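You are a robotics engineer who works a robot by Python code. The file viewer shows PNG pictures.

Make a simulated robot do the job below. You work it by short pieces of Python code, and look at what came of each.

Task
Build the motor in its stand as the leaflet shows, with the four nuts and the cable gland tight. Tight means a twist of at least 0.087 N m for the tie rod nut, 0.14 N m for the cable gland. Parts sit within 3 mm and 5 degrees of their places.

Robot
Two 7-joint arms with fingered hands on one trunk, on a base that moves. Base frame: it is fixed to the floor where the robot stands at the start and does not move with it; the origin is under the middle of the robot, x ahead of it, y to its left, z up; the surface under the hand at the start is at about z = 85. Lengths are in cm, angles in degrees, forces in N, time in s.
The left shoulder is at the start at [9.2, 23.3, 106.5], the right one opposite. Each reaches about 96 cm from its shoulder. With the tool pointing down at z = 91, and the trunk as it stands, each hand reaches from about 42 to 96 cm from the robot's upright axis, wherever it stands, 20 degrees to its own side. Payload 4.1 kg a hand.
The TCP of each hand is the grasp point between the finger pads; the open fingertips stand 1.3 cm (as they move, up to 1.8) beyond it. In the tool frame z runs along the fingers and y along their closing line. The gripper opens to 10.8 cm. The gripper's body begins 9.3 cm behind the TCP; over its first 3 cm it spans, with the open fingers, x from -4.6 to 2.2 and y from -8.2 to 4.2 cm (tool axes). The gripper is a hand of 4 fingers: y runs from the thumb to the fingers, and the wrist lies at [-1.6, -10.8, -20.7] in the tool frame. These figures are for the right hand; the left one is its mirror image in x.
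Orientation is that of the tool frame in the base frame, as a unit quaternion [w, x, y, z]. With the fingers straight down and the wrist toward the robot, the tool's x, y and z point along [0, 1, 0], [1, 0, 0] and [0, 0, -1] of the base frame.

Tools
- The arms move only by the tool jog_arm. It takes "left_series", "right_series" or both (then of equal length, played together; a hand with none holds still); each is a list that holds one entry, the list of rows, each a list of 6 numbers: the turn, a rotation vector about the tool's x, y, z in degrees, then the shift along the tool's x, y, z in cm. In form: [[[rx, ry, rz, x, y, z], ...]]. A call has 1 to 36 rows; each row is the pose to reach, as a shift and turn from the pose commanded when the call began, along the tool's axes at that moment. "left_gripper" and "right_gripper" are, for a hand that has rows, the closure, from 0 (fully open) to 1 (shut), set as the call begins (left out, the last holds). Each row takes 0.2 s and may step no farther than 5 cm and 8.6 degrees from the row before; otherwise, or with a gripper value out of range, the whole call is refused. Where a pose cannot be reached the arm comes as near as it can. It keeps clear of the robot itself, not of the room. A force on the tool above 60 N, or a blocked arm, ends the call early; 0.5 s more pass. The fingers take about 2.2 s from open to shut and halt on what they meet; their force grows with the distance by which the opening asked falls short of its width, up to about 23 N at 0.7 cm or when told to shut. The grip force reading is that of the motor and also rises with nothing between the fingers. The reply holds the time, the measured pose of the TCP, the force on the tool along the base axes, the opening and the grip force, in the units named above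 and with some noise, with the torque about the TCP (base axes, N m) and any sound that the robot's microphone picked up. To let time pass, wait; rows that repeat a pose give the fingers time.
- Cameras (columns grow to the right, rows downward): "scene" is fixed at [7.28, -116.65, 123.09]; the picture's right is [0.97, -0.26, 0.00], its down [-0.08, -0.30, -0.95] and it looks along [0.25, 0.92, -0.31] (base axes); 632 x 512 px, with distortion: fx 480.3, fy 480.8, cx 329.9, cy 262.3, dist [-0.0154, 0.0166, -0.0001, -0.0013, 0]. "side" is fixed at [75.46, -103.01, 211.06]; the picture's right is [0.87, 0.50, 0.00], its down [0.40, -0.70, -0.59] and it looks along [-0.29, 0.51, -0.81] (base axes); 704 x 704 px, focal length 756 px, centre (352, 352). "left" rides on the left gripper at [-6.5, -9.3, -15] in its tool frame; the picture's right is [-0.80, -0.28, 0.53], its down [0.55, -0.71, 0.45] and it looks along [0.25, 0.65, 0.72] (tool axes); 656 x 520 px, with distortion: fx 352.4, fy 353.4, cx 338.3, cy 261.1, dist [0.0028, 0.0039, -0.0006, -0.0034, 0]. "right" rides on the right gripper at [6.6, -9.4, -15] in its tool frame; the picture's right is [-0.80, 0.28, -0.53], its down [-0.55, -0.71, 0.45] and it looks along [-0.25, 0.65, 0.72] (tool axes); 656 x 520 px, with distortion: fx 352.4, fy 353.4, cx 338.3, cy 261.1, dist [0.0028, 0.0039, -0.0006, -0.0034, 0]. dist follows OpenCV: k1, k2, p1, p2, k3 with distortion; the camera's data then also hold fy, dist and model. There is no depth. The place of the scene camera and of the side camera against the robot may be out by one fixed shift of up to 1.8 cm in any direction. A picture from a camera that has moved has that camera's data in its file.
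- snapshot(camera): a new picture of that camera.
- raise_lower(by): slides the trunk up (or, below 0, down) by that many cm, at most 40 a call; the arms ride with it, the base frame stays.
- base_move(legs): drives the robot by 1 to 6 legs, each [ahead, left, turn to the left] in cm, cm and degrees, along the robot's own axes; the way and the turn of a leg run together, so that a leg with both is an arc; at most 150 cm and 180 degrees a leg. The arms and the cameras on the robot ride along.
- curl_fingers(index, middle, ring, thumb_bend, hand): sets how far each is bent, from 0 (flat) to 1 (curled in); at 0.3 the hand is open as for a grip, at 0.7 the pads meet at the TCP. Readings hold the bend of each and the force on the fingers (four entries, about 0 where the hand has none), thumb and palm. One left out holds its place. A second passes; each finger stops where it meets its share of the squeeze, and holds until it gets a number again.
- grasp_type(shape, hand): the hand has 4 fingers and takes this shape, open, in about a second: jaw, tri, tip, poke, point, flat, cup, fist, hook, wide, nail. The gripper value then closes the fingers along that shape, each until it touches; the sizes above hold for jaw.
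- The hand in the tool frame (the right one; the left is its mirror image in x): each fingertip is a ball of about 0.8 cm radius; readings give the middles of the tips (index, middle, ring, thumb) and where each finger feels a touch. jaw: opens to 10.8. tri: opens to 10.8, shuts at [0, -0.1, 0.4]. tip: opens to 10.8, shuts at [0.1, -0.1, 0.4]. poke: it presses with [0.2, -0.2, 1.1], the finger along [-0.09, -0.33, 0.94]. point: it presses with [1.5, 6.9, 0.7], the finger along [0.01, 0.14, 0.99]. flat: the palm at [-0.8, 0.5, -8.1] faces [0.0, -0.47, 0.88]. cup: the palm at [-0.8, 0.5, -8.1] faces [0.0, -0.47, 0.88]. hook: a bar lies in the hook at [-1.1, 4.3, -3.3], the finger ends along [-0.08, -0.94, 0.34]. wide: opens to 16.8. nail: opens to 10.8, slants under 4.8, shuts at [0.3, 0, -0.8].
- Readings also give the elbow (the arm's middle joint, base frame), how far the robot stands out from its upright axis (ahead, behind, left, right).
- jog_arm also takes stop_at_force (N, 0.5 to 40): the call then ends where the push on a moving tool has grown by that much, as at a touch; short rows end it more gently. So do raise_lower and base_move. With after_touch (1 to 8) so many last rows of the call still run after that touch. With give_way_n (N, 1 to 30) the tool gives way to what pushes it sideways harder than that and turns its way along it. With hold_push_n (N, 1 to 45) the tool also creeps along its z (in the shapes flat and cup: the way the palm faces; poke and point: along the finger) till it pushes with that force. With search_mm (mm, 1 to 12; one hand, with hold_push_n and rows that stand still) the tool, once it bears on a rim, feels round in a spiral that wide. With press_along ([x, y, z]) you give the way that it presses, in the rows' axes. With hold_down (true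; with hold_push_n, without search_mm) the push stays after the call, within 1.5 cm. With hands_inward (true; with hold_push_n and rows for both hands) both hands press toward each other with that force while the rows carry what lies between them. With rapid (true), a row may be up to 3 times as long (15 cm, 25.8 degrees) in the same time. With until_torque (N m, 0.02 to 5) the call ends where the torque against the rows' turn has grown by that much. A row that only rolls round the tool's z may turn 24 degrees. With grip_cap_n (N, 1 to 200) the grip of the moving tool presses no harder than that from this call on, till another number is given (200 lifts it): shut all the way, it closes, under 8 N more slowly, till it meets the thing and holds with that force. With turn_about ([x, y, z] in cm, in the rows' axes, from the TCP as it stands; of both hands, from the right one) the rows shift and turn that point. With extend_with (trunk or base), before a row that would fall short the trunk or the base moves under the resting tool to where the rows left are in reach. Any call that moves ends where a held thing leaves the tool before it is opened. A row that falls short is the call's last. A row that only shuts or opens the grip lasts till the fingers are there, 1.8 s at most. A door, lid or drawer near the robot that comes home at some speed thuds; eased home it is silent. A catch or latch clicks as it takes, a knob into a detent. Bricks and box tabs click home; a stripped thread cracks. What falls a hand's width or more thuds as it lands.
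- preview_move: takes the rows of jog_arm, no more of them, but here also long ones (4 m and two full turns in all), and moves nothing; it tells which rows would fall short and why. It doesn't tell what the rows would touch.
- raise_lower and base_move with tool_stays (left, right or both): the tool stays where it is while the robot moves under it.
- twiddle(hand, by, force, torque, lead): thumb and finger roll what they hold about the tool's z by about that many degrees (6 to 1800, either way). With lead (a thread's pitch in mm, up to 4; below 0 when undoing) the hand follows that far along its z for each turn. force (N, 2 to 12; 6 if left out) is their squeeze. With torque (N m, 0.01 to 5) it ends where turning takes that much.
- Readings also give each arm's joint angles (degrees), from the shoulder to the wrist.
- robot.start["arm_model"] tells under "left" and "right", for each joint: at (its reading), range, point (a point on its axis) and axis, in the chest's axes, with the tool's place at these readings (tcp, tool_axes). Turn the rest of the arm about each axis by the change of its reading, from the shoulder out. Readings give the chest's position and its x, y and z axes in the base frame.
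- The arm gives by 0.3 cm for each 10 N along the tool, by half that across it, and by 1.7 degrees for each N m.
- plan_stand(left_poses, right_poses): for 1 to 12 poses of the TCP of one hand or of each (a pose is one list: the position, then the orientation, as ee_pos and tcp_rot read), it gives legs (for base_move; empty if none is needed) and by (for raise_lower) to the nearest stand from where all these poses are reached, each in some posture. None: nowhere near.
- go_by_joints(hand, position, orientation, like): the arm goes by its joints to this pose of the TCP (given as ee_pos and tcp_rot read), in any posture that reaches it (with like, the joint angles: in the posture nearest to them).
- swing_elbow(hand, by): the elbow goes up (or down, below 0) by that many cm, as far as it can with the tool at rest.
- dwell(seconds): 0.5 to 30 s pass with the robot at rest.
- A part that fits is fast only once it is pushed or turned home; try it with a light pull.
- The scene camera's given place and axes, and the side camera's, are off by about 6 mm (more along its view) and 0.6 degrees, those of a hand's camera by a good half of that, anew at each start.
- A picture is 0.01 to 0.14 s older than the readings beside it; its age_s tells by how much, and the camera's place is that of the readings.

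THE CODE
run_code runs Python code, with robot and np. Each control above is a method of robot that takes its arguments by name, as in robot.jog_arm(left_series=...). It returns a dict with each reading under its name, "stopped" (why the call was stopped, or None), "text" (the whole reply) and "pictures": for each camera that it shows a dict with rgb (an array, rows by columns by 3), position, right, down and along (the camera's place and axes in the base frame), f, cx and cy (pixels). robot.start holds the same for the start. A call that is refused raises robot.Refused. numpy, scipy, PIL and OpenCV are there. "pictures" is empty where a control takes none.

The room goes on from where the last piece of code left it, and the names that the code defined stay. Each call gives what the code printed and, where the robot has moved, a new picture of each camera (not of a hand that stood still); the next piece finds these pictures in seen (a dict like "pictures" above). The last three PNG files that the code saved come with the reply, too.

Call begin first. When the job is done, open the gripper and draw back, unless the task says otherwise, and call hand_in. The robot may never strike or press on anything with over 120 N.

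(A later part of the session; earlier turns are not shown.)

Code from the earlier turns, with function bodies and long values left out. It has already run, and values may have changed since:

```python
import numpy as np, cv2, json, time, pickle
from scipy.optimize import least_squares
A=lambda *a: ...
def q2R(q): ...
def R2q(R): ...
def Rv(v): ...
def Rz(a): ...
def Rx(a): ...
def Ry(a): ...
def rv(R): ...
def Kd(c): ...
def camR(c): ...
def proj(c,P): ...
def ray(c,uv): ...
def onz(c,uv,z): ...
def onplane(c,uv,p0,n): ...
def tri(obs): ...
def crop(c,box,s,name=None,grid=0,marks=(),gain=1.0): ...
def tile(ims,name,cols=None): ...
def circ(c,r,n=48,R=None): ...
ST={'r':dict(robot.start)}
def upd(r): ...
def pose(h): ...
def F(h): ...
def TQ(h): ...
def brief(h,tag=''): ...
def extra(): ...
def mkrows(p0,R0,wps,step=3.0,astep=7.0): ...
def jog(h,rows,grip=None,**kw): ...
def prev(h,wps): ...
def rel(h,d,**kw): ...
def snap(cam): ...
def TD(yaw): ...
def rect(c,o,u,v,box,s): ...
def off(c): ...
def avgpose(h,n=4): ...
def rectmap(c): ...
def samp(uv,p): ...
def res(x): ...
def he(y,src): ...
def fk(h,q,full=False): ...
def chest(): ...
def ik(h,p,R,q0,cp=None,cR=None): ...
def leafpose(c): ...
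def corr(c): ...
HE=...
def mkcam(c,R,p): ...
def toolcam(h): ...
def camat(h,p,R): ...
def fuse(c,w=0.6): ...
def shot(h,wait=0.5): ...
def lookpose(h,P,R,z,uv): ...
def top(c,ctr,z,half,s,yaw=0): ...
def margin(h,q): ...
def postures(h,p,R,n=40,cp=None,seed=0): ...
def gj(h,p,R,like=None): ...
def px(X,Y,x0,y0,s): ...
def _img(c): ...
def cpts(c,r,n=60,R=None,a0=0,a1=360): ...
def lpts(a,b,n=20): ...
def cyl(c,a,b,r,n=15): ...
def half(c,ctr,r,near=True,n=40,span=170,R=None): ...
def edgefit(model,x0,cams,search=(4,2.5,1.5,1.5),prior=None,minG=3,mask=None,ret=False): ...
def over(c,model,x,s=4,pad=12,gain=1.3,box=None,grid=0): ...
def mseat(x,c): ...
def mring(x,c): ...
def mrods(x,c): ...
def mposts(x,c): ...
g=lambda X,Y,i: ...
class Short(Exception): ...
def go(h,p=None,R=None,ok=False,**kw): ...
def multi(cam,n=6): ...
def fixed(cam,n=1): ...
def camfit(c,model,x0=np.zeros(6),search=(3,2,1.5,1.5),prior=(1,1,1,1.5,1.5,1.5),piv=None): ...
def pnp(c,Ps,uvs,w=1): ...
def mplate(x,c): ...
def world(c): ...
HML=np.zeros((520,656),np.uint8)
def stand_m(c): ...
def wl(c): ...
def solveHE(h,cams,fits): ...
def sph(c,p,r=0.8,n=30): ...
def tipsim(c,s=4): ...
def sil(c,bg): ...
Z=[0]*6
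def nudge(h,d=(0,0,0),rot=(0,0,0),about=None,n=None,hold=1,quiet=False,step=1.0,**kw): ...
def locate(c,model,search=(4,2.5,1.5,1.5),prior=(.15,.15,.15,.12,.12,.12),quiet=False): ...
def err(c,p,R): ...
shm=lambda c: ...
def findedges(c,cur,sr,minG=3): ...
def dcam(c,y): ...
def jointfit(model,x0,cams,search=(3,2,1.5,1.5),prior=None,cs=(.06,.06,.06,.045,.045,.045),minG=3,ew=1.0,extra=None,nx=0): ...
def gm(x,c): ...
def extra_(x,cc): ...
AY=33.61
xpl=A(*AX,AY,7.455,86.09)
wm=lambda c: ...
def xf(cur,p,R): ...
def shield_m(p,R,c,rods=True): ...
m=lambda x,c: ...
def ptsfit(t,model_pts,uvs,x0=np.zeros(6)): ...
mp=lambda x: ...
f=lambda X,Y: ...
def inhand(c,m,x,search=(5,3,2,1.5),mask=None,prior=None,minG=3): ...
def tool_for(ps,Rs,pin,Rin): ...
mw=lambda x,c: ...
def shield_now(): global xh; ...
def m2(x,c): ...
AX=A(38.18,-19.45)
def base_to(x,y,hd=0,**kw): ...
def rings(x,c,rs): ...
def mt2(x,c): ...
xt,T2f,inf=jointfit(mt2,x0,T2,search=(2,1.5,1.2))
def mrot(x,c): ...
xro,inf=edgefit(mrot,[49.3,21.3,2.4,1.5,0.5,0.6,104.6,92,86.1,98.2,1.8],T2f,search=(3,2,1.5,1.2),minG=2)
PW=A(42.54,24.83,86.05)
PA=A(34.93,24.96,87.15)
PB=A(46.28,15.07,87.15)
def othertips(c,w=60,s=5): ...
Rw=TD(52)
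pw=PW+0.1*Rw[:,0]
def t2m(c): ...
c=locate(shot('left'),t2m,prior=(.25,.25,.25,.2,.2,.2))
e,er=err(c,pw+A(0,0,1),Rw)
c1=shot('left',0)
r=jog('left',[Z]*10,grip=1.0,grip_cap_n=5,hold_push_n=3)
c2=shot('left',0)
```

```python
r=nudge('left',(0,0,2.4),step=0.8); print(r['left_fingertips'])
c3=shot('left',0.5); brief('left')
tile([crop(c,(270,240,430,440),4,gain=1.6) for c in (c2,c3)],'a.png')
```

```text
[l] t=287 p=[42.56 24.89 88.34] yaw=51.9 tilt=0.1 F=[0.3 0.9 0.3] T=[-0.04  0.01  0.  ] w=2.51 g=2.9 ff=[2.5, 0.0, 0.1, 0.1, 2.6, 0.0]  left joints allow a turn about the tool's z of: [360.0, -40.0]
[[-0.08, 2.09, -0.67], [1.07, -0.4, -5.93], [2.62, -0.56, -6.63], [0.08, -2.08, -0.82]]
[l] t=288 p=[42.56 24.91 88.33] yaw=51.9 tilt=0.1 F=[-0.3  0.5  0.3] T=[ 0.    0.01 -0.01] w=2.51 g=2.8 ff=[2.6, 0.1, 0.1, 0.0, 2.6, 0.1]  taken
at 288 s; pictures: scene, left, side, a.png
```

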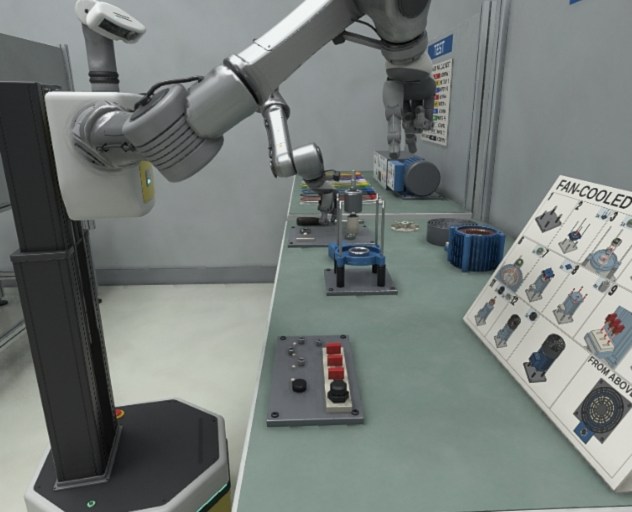

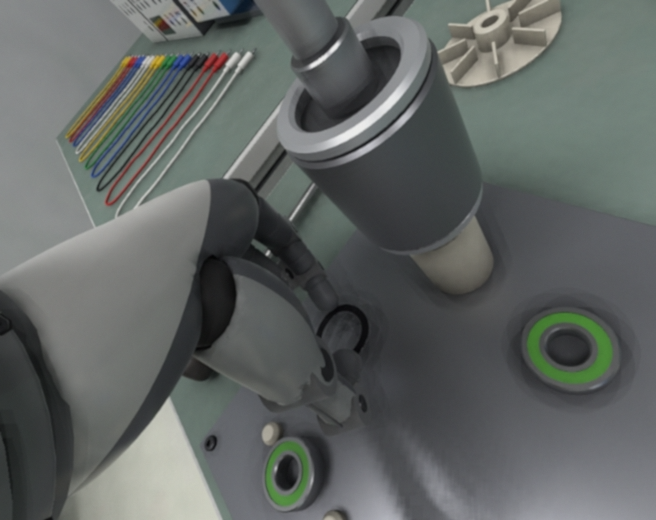

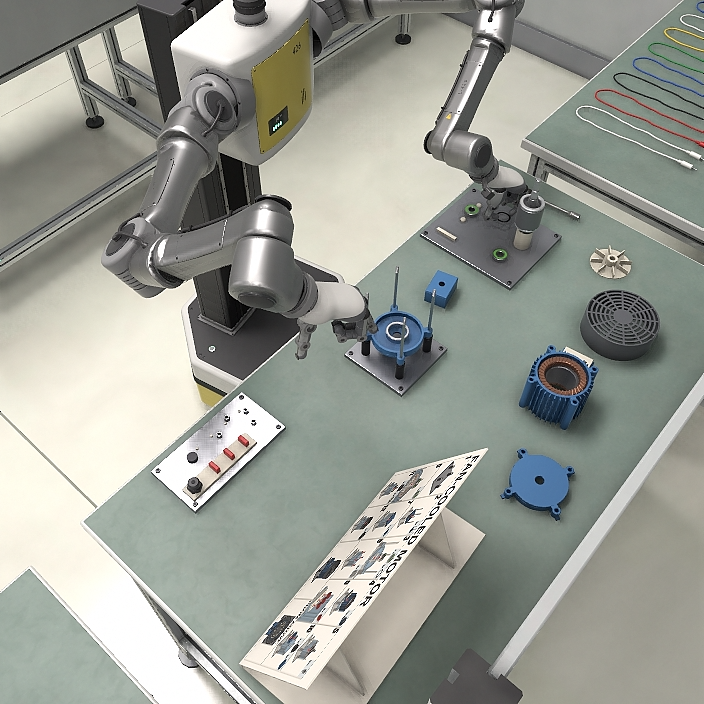

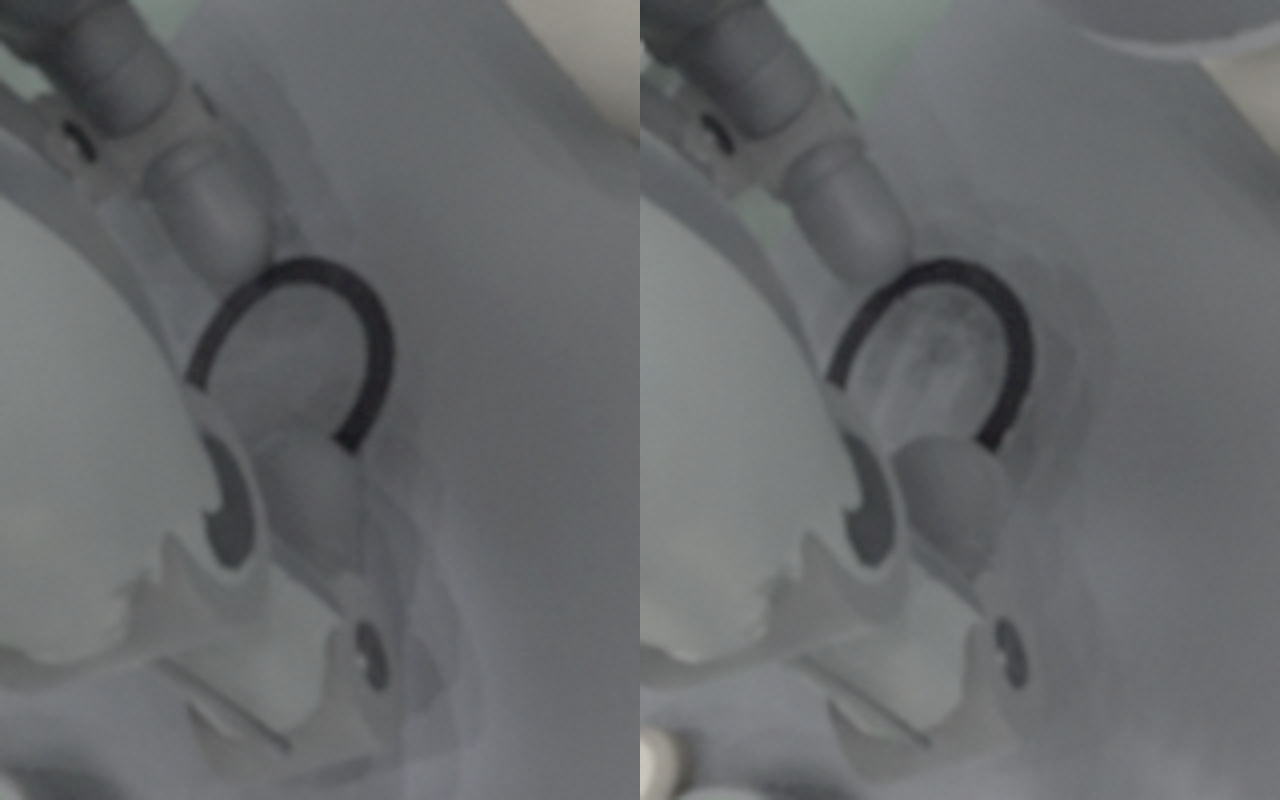

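```python
lib10=r'''
def obs_pose(h,T,az,el,dist,uv,roll=0):
    d=A(np.cos(np.radians(el))*np.cos(np.radians(az)),np.cos(np.radians(el))*np.sin(np.radians(az)),np.sin(np.radians(el)))
    v=ray(toolcam(h),uv)
    o=least_squares(lambda x:TD(x[0])@Rx(x[1])@Ry(roll)@v+d,[az+180-(25 if h=='right' else -25),-15])
    R=TD(o.x[0])@Rx(o.x[1])@Ry(roll); return A(T)+d*dist-R@HE[h]['pc'],R
def desc(p,R,h='right'):
    s=1 if h=='right' else -1
    print('  tcp',p,'yaw',round(np.degrees(np.arctan2(R[1,1],R[0,1]))),'tilt',round(np.degrees(np.arccos(-R[2,2]))),'wrist',p+R@A(-1.6*s,-10.8,-20.7),'cam',p+R@HE[h]['pc'])
'''
open('lib10.py','w').write(lib10); exec(lib10)
ZS=92.6
Rs_=TD(-80.4)
print(prev('left',[(pw+A(-2,1.3,10),Rw),(pw+A(-4,0,24),Rw),(A(38,0,111),TD(-40)),(A(*AX,109),Rs_),(A(*AX,93),Rs_)]))
go('left',pw+A(-4,0,24),Rw,via=[(pw+A(-2,1.3,10),Rw)],step=2)
go('left',A(*AX,108),Rs_,via=[(A(38,0,111),TD(-40))],step=2,astep=6); print(ST['r']['left_joint angles'],ST['r']['left_elbow'])
for az in (-170,-145,-100):
    po,Ro=obs_pose('right',(*AX,ZS),az,36,25,(150,170)); desc(po,Ro); print(prev('right',[(po+A(0,0,15),Ro),(po,Ro)]))
c3=shot('left'); crop(c3,(270,240,500,480),3,'a.png',gain=1.3);
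```

```text
every row is in reach
left fingertips at the last pose, as now bent (base frame): [[38.2, -21.6, 93.6], [38.9, -18.9, 98.8], [40.6, -18.5, 99.5], [37.7, -17.4, 93.8]]
[l] t=291 p=[ 38.63  24.83 110.12] yaw=51.9 tilt=0.1 F=[ 0.   0.1 -0.5] T=[0.04 0.01 0.02] w=2.51 g=3.1 ff=[2.4, 0.0, 0.0, 0.1, 2.4, 0.1]  left joints allow a turn about the tool's z of: [290.0, -80.0]
[l] t=297 p=[ 38.04 -19.44 107.81] yaw=-80.6 tilt=0.2 F=[-0.4  0.4 -0.1] T=[ 0.02 -0.02  0.02] w=2.55 g=3.4 ff=[3.5, 0.0, 0.0, 0.1, 3.5, 0.1]  left joints allow a turn about the tool's z of: [30.0, -60.0]
[107.8, 5.6, -74.9, 67.0, 102.4, -52.7, 2.8] [23.96, 23.85, 128.05]
  tcp [ 29.22 -31.53  95.31] yaw -10 tilt 14 wrist [ 13.54 -30.45 112.66] cam [ 18.26 -22.96 107.29]
every row is in reach
right fingertips at the last pose, as now bent (base frame): [[35.1, -32.7, 96.3], [27.5, -32.4, 99.9], [26.5, -34.0, 100.8], [23.2, -31.4, 93.5]]
  tcp [ 35.16 -34.18  95.31] yaw 15 tilt 14 wrist [ 20.5  -39.83 112.66] cam [ 21.61 -31.05 107.29]
every row is in reach
right fingertips at the last pose, as now bent (base frame): [[40.9, -32.8, 96.3], [33.9, -35.7, 99.9], [33.7, -37.5, 100.8], [29.6, -36.6, 93.5]]
  tcp [ 46.46 -32.    95.31] yaw 60 tilt 14 wrist [ 40.09 -46.36 112.66] cam [ 34.67 -39.37 107.29]
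every row is in reach
right fingertips at the last pose, as now bent (base frame): [[49.4, -27.0, 96.3], [46.5, -34.1, 99.9], [47.7, -35.5, 100.8], [44.1, -37.7, 93.6]]
at 297 s; pictures: scene, left, side, a.png
```

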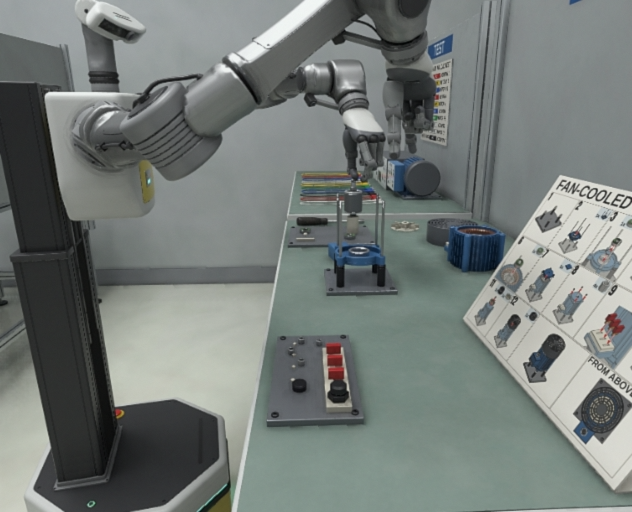

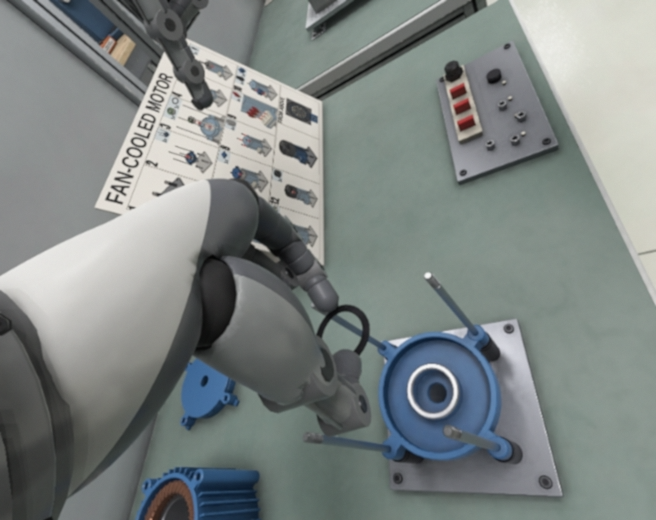

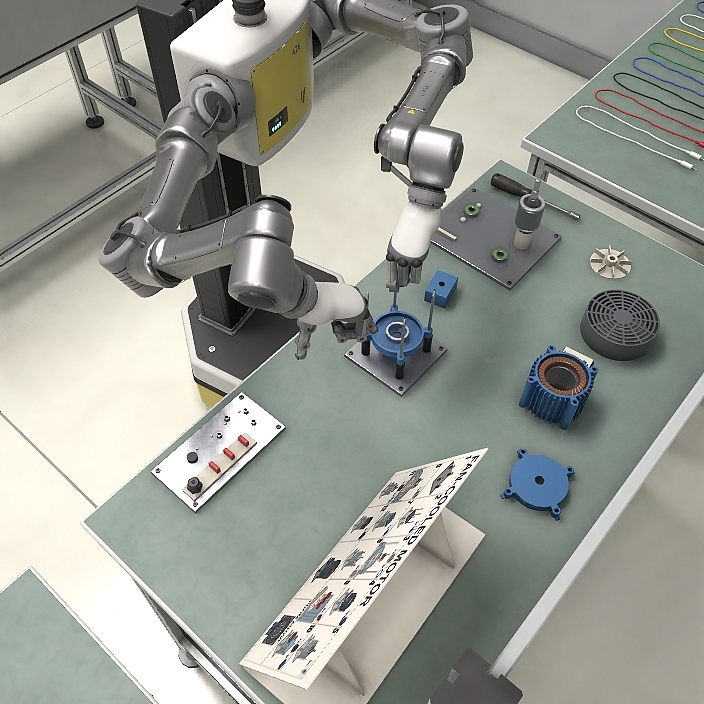

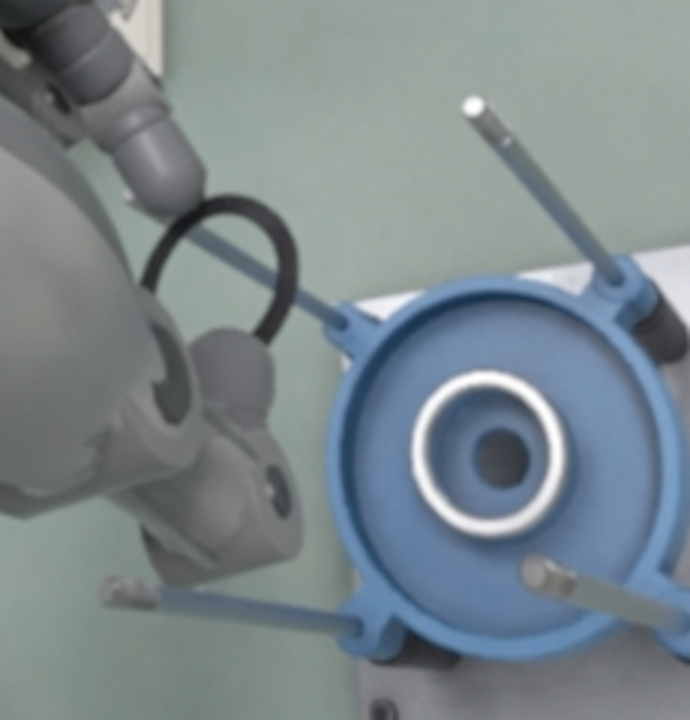

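```python
po,Ro=obs_pose('right',(*AX,ZS),-125,36,25,(150,170)); desc(po,Ro)
go('right',po,Ro,via=[(po+A(0,-4,12),Ro)],grip=0.9); print(ST['r']['right_joint angles'],ST['r']['right_elbow'])
ZR=92.48
def asm1(c): return shield_m(A(*AX,ZR),Rz(AY),c)+[cpts((*AX,ZS),2.27,40),cpts((*AX,ZS),1.81,40)]+mplate(xpl,c)
c=locate(shot('left'),asm1); ptg=A(*AX,ZS+1.5)+0.1*Rs_[:,0]; e,er=err(c,ptg,Rs_); print(e,er)
nudge('left',(e[0],e[1],0),er)
r=nudge('left',(0,0,e[2]),stop_at_force=2.5)
cl=locate(shot('left'),asm1); cr=locate(shot('right'),asm1); print(err(cl,ptg,Rs_))
u=proj(cr,(*AX,ZS+1))
tile([crop(cl,(270,250,430,410),4.5,gain=1.3),crop(cr,(*(u-60),*(u+60)),6,gain=1.3)],'a.png')
```

```text
tcp [ 40.38 -34.33  95.31] yaw 35 tilt 14 wrist [ 28.54 -44.65 112.66] cam [ 26.58 -36.02 107.29]
[r] t=300 p=[ 40.31 -34.36  95.32] yaw=35.5 tilt=14.2 F=[-0.9 -0.2 -0.8] T=[0.03 0.   0.05] w=1.24 g=6.1 ff=[0.1, 0.1, 0.0, 0.1, 0.1, 0.0]  right joints allow a turn about the tool's z of: [120.0, -160.0]
[10.7, 74.4, 0.3, 106.3, 93.4, -55.0, -19.1] [-5.7, -46.45, 107.5]
  locate [-0.34 -0.12 -0.05 -0.07  0.22 -0.02] used 387/450 med 0.23px in 0.86
[  0.2    0.18 -13.7 ] [-0.24 -0.02  0.15]
[l] t=300 p=[ 38.06 -19.34 107.84] yaw=-80.6 tilt=0.2 F=[ 0.4  0.2 -0.2] T=[0.   0.01 0.04] w=2.5 g=2.6 ff=[2.9, 0.0, 0.1, 0.0, 2.8, 0.0]  left joints allow a turn about the tool's z of: [30.0, -60.0]
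[l] t=307 p=[ 38.11 -19.33  94.27] yaw=-80.6 tilt=0.2 F=[-0.8  0.4  0.2] T=[-0.03  0.01  0.01] w=2.51 g=2.5 ff=[3.1, 0.0, 0.1, 0.0, 3.1, 0.0]  left joints allow a turn about the tool's z of: [30.0, -80.0]
  locate [-0.21 -0.19  0.15 -0.14  0.08  0.09] used 265/450 med 0.24px in 0.78
  locate [-0.16  0.35 -0.05  0.03  0.03  0.28] used 329/450 med 0.39px in 0.63
(array([ 0.13, -0.02, -0.02]), array([-0.17, -0.08,  0.33]))
at 308 s; pictures: scene, right, left, side, a.png
```

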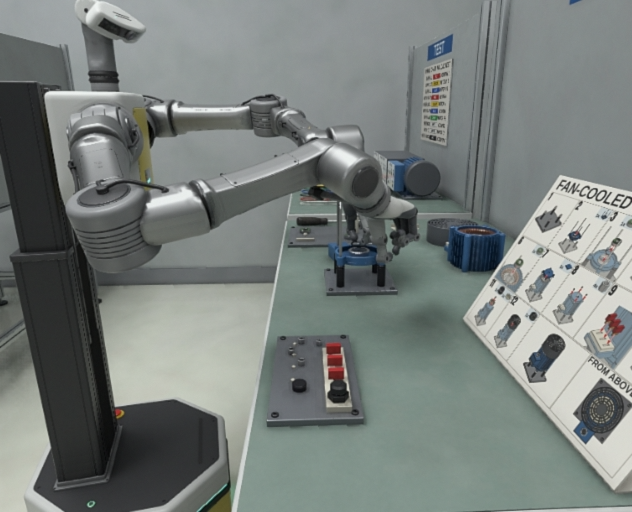

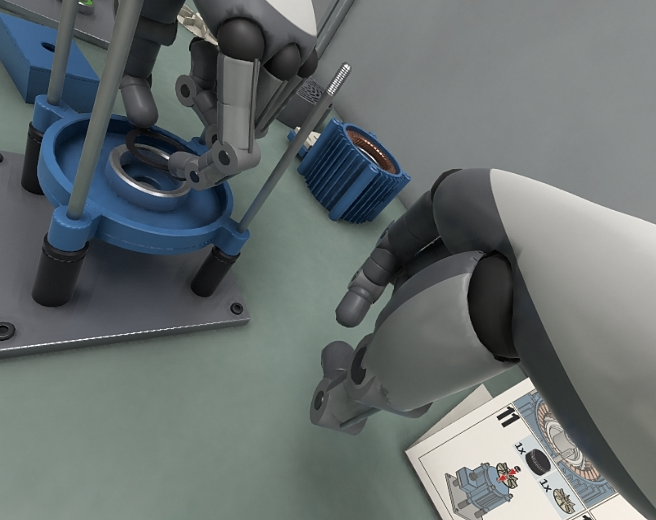

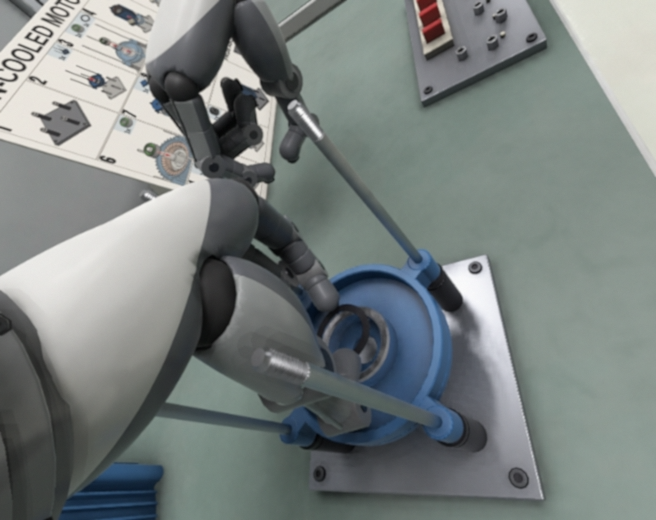

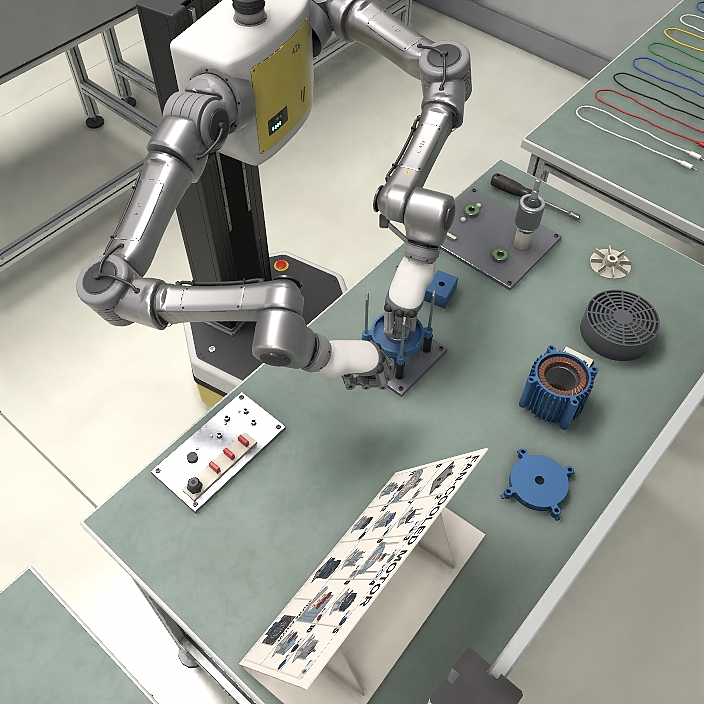

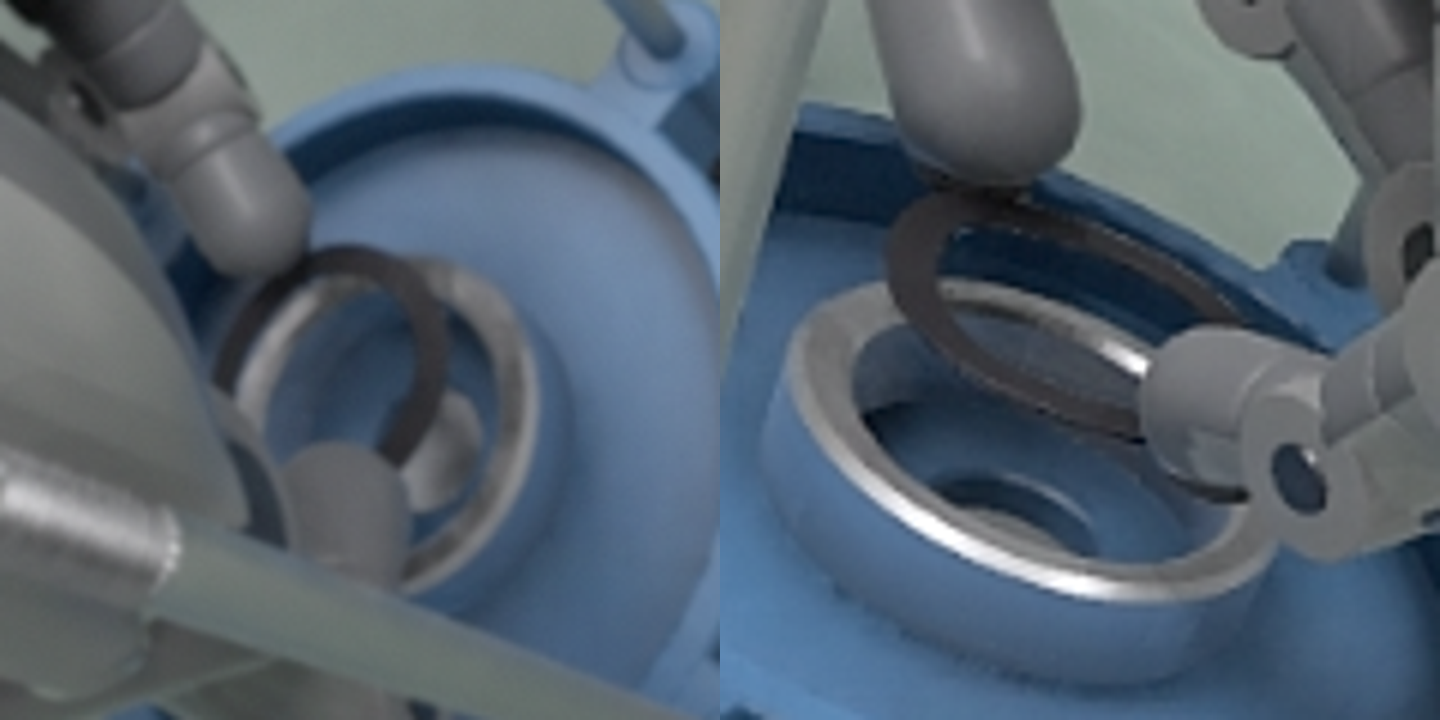

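```python
def polymask(polys,base=None):
    m=np.zeros((520,656),np.uint8) if base is None else base.copy()
    for p in polys: cv2.fillPoly(m,[np.round(A(p)).astype(np.int32)],255)
    return m
def tipmask(c,op,oR,tips,idx=(0,3),r=0.9,base=None):
    return polymask([proj(c,sph(c,op+oR@tips[i],r)[0]) for i in idx],base)
def mwash(x,c):
    R=Rv([x[3],x[4],0]); return [cpts(x[:3],1.71,60,R),cpts(x[:3],1.29,60,R),cpts((x[5],x[6],x[7]),2.27,60)]
def wfit(cl,cr,z):
    op,oR=cl['tp'],cl['tR']; tips=cl['tips']
    a=dict(cl); b=dict(cr)
    a['mask']=tipmask(cl,op,oR,tips,base=polymask([[(0,520),(0,300),(310,300),(330,345),(345,370),(380,385),(380,520)]]))
    b['mask']=polymask([proj(cr,sph(cr,op+oR@(tips[0]+A(0,dy,dz)),1.0)[0]) for dy,dz in ((0,0),(0.8,-.2),(1.6,-.3),(2.2,-1.2))],tipmask(cr,op,oR,tips))
    x,inf=edgefit(mwash,[*(op+oR@A(-0.1,0,-0.15)),0,0,*AX,ZS],[a,b],search=(3,2,1.5,1.2),prior=[1,1,1,3,3,1,1,1],minG=2); print(x,inf,'offset',x[5:7]-x[:2])
    u=proj(cr,(*AX,ZS+.5))
    tile([over(cl,mwash,x,5,box=(290,270,410,390)),over(cr,mwash,x,6,box=(*(u-50),*(u+50)))],'a.png'); return x
xw=wfit(cl,cr,0)
```

```text
[ 38.   -19.51  94.28   2.55  -5.75  38.16 -19.45  92.6 ] used 192/360 med 0.26px in 0.90 offset [0.16 0.07]
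at 308 s; pictures: a.png
```

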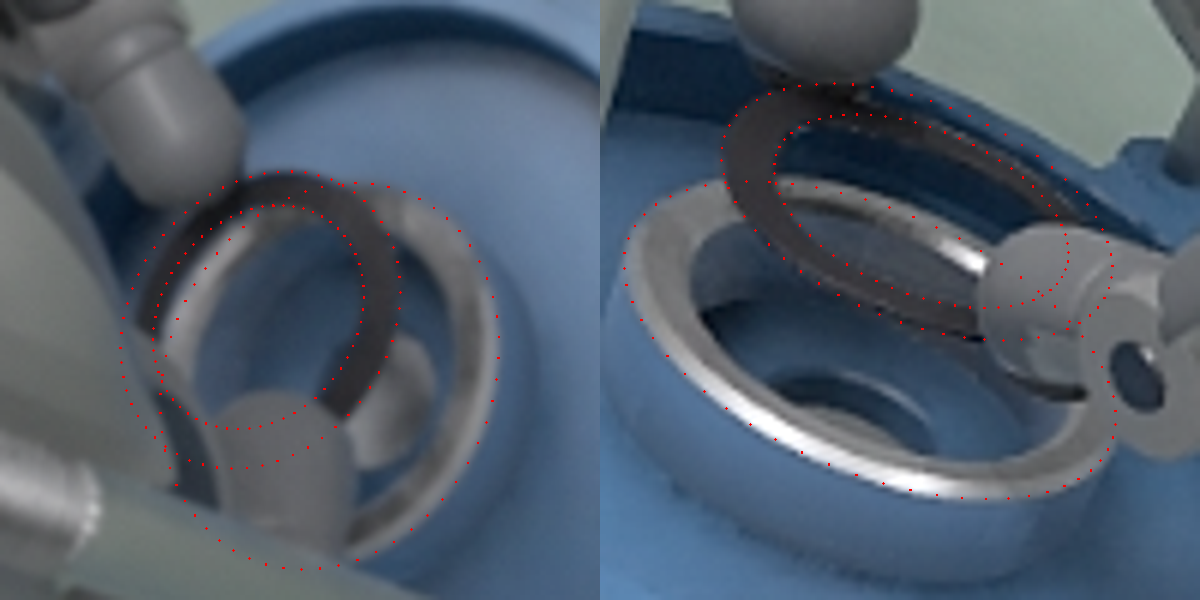

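```python
def mwash(x,c):
    R=Rv([x[3],x[4],0]); o=[]
    t=np.radians(np.linspace(0,360,60,endpoint=False)); dz=(x[8]*np.cos(3*t)+x[9]*np.sin(3*t))[:,None]*A(0,0,1)
    for r_ in (1.71,1.29):
        a,b=cpts(x[:3],r_,60,R); o.append((a+dz,b))
    return o+[cpts((x[5],x[6],x[7]),2.27,60)]
def wfit(cl,cr,x0=None):
    op,oR=cl['tp'],cl['tR']; tips=cl['tips']
    a=dict(cl); b=dict(cr)
    a['mask']=tipmask(cl,op,oR,tips,base=polymask([[(0,520),(0,300),(310,300),(330,345),(345,370),(380,385),(380,520)]]))
    b['mask']=polymask([proj(cr,sph(cr,op+oR@(tips[0]+A(0,dy,dz)),1.0)[0]) for dy,dz in ((0,0),(0.8,-.2),(1.6,-.3),(2.2,-1.2))],tipmask(cr,op,oR,tips))
    if x0 is None: x0=[*(op+oR@A(-0.1,0.08,-0.1)),0,0,*AX,ZS,0,0]
    x,inf=edgefit(mwash,x0,[a,b],search=(2.5,2,2,1.5,1.2),prior=[1,1,1,.3,.3,1,1,1,.1,.1],minG=2); print(x,inf,'offset',x[5:7]-x[:2], 'in hand',oR.T@(x[:3]-op))
    u=proj(cr,(*AX,ZS+.5))
    tile([over(cl,mwash,x,5,box=(290,270,410,390)),over(cr,mwash,x,6,box=(*(u-50),*(u+50)))],'a.png'); return x
xw=wfit(cl,cr)
```

```text
[ 38.02 -19.5   94.17   1.81  -0.1   38.16 -19.45  92.6    0.08   0.04] used 205/360 med 0.26px in 0.85 offset [0.14 0.06] in hand [-0.14  0.07 -0.05]
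at 308 s; pictures: a.png
```

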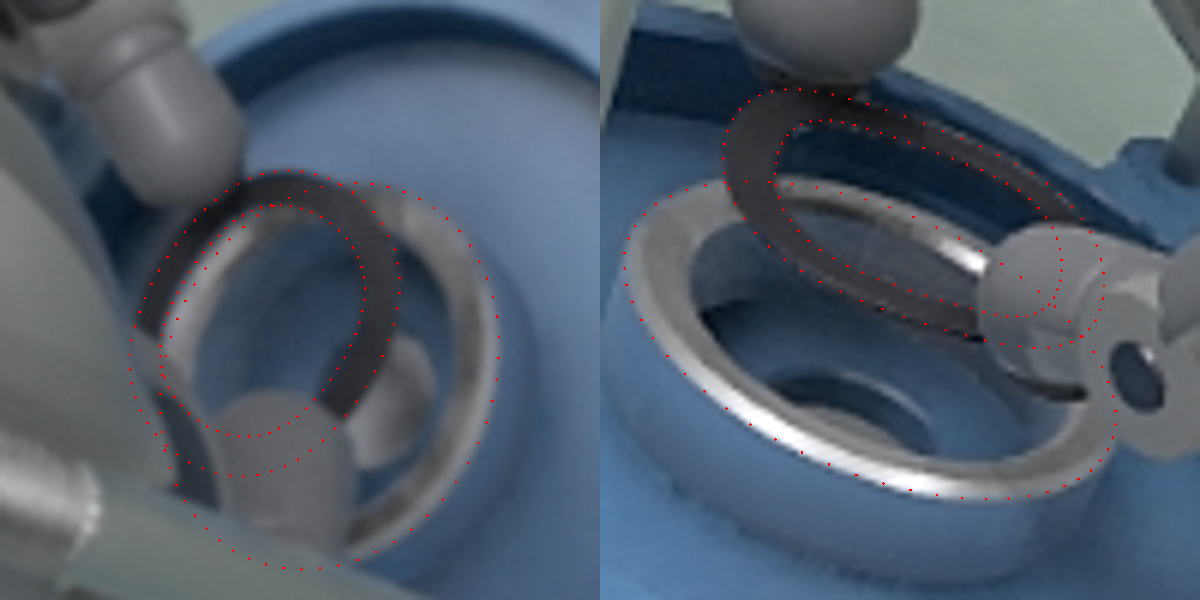

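```python
nudge('left',(0.14,0.06,-1.25),step=0.4)
cl=locate(shot('left'),asm1); cr=locate(shot('right'),asm1)
x0=xw.copy(); x0[:3]=cl['tp']+cl['tR']@A(-0.14,0.07,-0.05)
xw=wfit(cl,cr,x0)
```

```text
[l] t=309 p=[ 38.16 -19.23  93.  ] yaw=-80.6 tilt=0.2 F=[ 0.3 -0.5  1.6] T=[ 0.   -0.02  0.01] w=2.51 g=3.3 ff=[2.9, 0.1, 0.0, 0.0, 3.0, 0.0]  left joints allow a turn about the tool's z of: [30.0, -90.0]
  locate [-0.24 -0.17  0.13 -0.16  0.16  0.12] used 246/450 med 0.26px in 0.77
  locate [-0.62  0.54  0.02  0.08  0.1   0.47] used 320/450 med 0.38px in 0.65
[ 38.16 -19.39  92.95   0.74   0.41  38.16 -19.44  92.61   0.03   0.03] used 206/360 med 0.24px in 0.91 offset [-0.   -0.05] in hand [-0.16  0.07 -0.07]
at 310 s; pictures: scene, left, side, a.png
```

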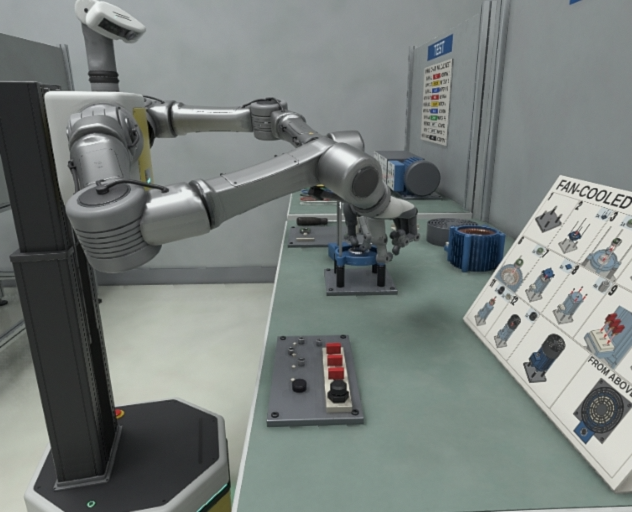

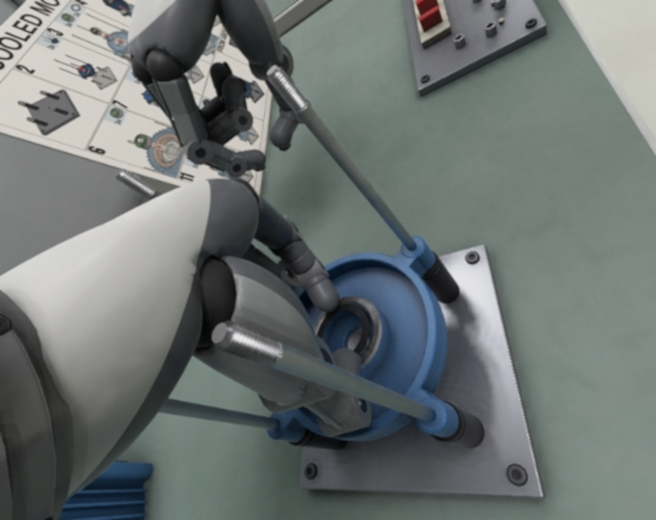

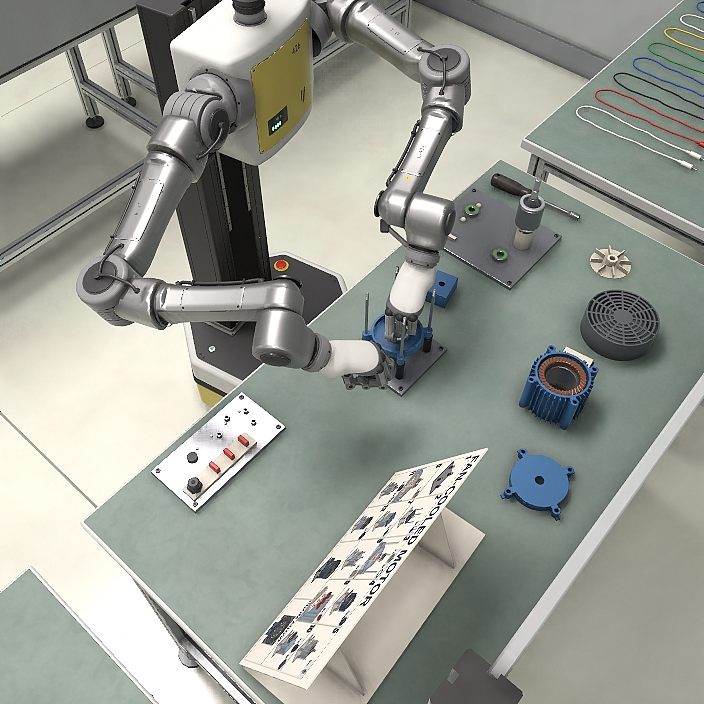

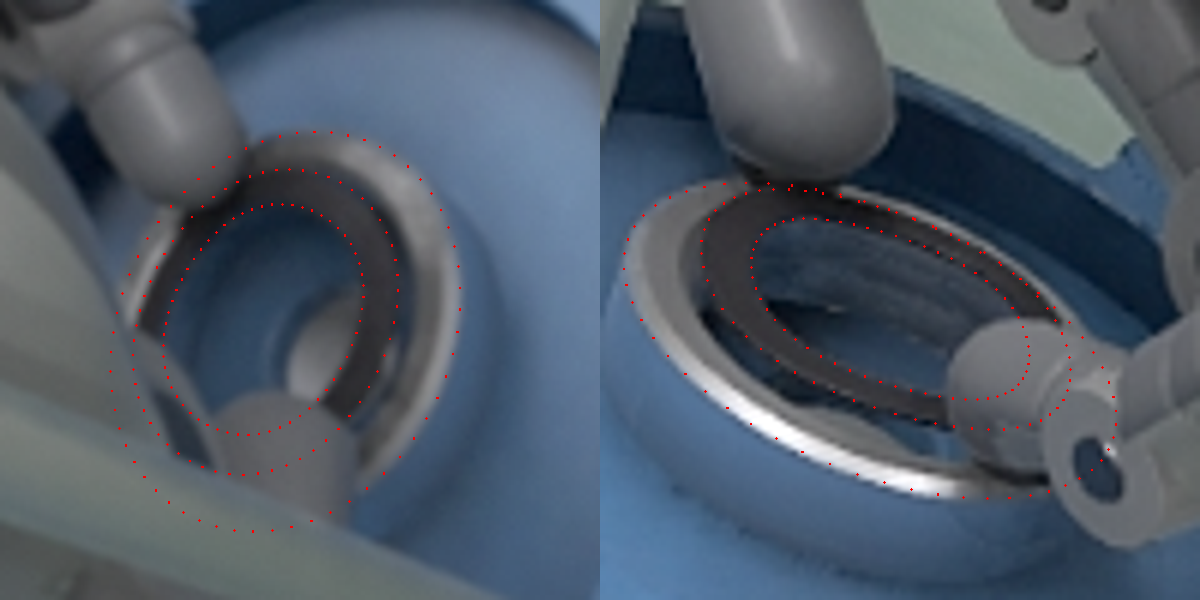

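```python
r=nudge('left',(0,-0.04,-0.5),step=0.07,stop_at_force=1.5)
c1=shot('right',0)
r=jog('left',[Z]*4,grip=0.68); brief('left')
cl=shot('left'); cr=shot('right',0)
u=proj(cr,(*AX,ZS+.5))
tile([crop(c1,(*(u-50),*(u+50)),5,gain=1.5),crop(cr,(*(u-50),*(u+50)),5,gain=1.5),crop(cl,(290,275,400,385),4.5,gain=1.5)],'a.png')
```

```text
[l] t=312 p=[ 38.19 -19.26  92.85] yaw=-80.6 tilt=0.2 F=[ 0.4 -0.8  1.3] T=[0.01 0.02 0.02] w=2.51 g=3.1 ff=[3.7, 0.0, 0.0, 0.1, 4.1, 0.0] STOP:stopped in row 4 (left hand): the force on the tool changed by as much as was asked; the commanded pose now lies on the row's line, as far along as the tool got left joints allow a turn about the tool's z of: [30.0, -90.0] | stopped in row 4 (left hand): the force on the tool changed by as much as was asked; the commanded pose now lies on the row's line, as far along as the tool got
[l] t=313 p=[ 38.19 -19.26  92.81] yaw=-80.6 tilt=0.2 F=[-0.1 -0.3  1.4] T=[-0.03  0.    0.  ] w=3.57 g=0.0 ff=[0.2, 0.1, 0.0, 0.0, 0.0, 0.0]  left joints allow a turn about the tool's z of: [30.0, -90.0]
at 314 s; pictures: scene, left, side, a.png
```

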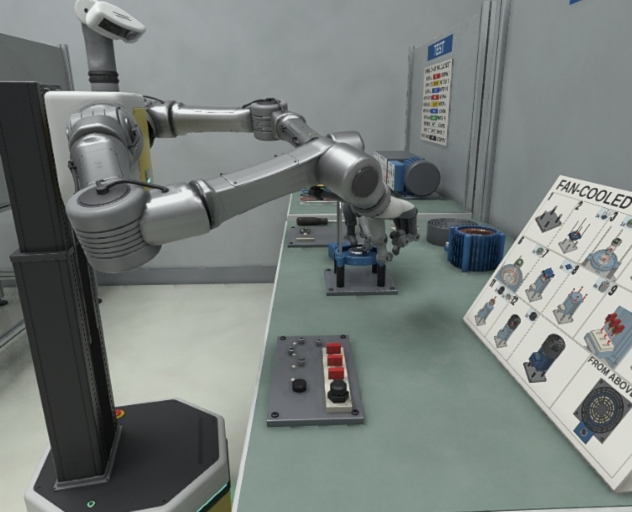

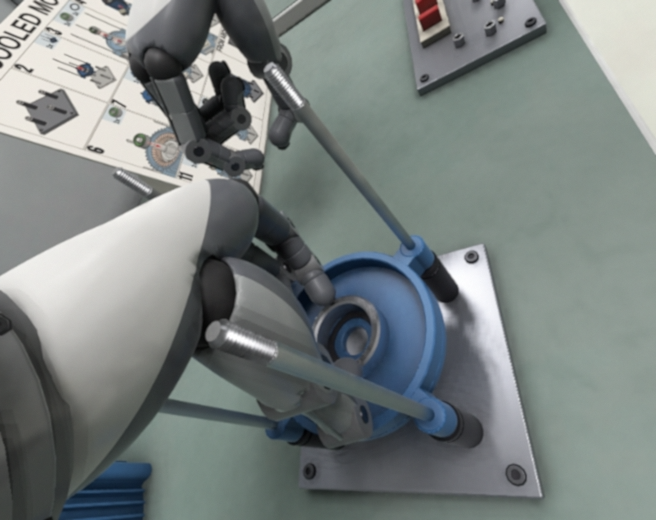

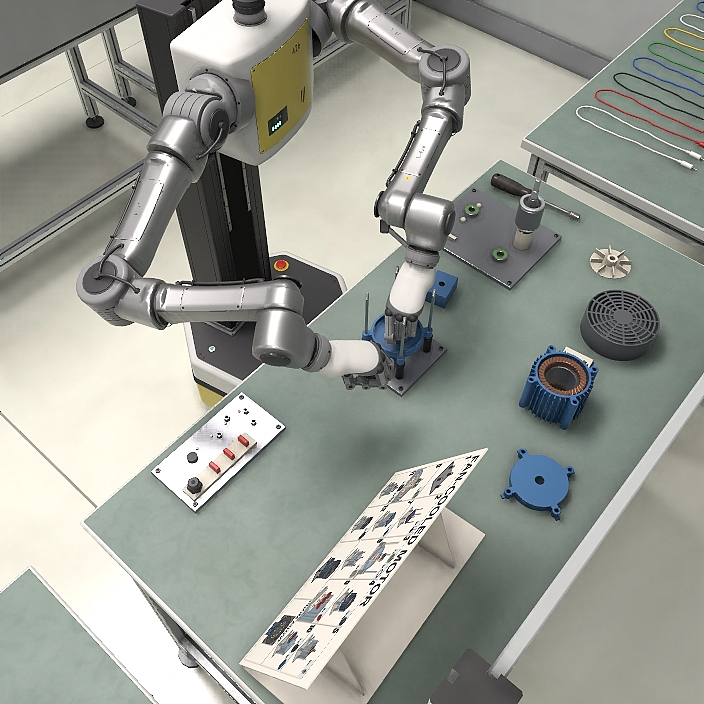

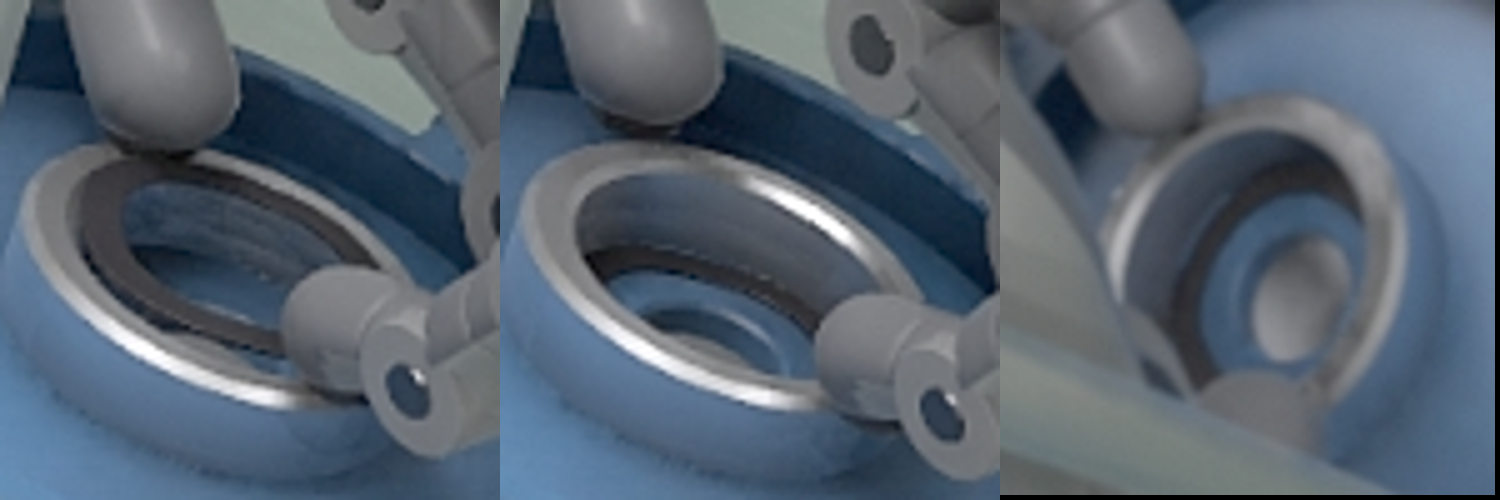

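```python
r=nudge('left',(0,0,15),stop_at_force=2.5)
c=shot('left'); u=proj(c,(*AX,92)); im1=crop(c,(*(u-45),*(u+45)),6,gain=1.5)
Rb=TD(-11); pb=A(PA[0],PA[1],86.35)+0.0*Rb[:,0]
print(prev('left',[(A(36,5,110),TD(-40)),(pb+A(0,0,18),Rb),(pb,Rb)]))
go('left',pb+A(0,0,6),Rb,via=[(A(36,5,110),TD(-40)),(pb+A(0,0,18),Rb)],grip=0.55); print(ST['r']['left_joint angles'],ST['r']['left_elbow'])
def t2m(c): return rings(PA,c,(1.5,1.0))+rings(PB,c,(1.5,))+[a for i,a in enumerate(mrot(xro,c)) if i in (0,1,2,3,9,10)]
c=shot('left'); c['mask']=HML
tile([im1,over(c,lambda x,c:t2m(c),0,1.5,box=(290,100,656,460))],'a.png')
```

```text
[l] t=320 p=[ 38.24 -19.28 107.97] yaw=-80.6 tilt=0.2 F=[ 0.4  0.4 -0.1] T=[-0.01  0.01  0.  ] w=3.51 g=0.1 ff=[0.1, 0.0, 0.0, 0.1, 0.0, 0.1]  left joints allow a turn about the tool's z of: [30.0, -60.0]
every row is in reach
left fingertips at the last pose, as now bent (base frame): [[37.2, 24.4, 87.0], [34.5, 26.1, 91.3], [34.5, 27.8, 92.2], [32.2, 25.6, 87.2]]
[l] t=326 p=[34.77 25.14 92.17] yaw=-11.0 tilt=0.3 F=[ 0.1 -0.6  0.3] T=[-0.04 -0.03  0.02] w=4.73 g=0.0 ff=[0.1, 0.0, 0.0, 0.0, 0.0, 0.0]  left joints allow a turn about the tool's z of: [60.0, -80.0]
[86.3, 60.1, -101.8, 136.4, 35.5, -66.6, 101.3] [18.93, 61.17, 123.66]
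at 326 s; pictures: scene, left, side, a.png
```

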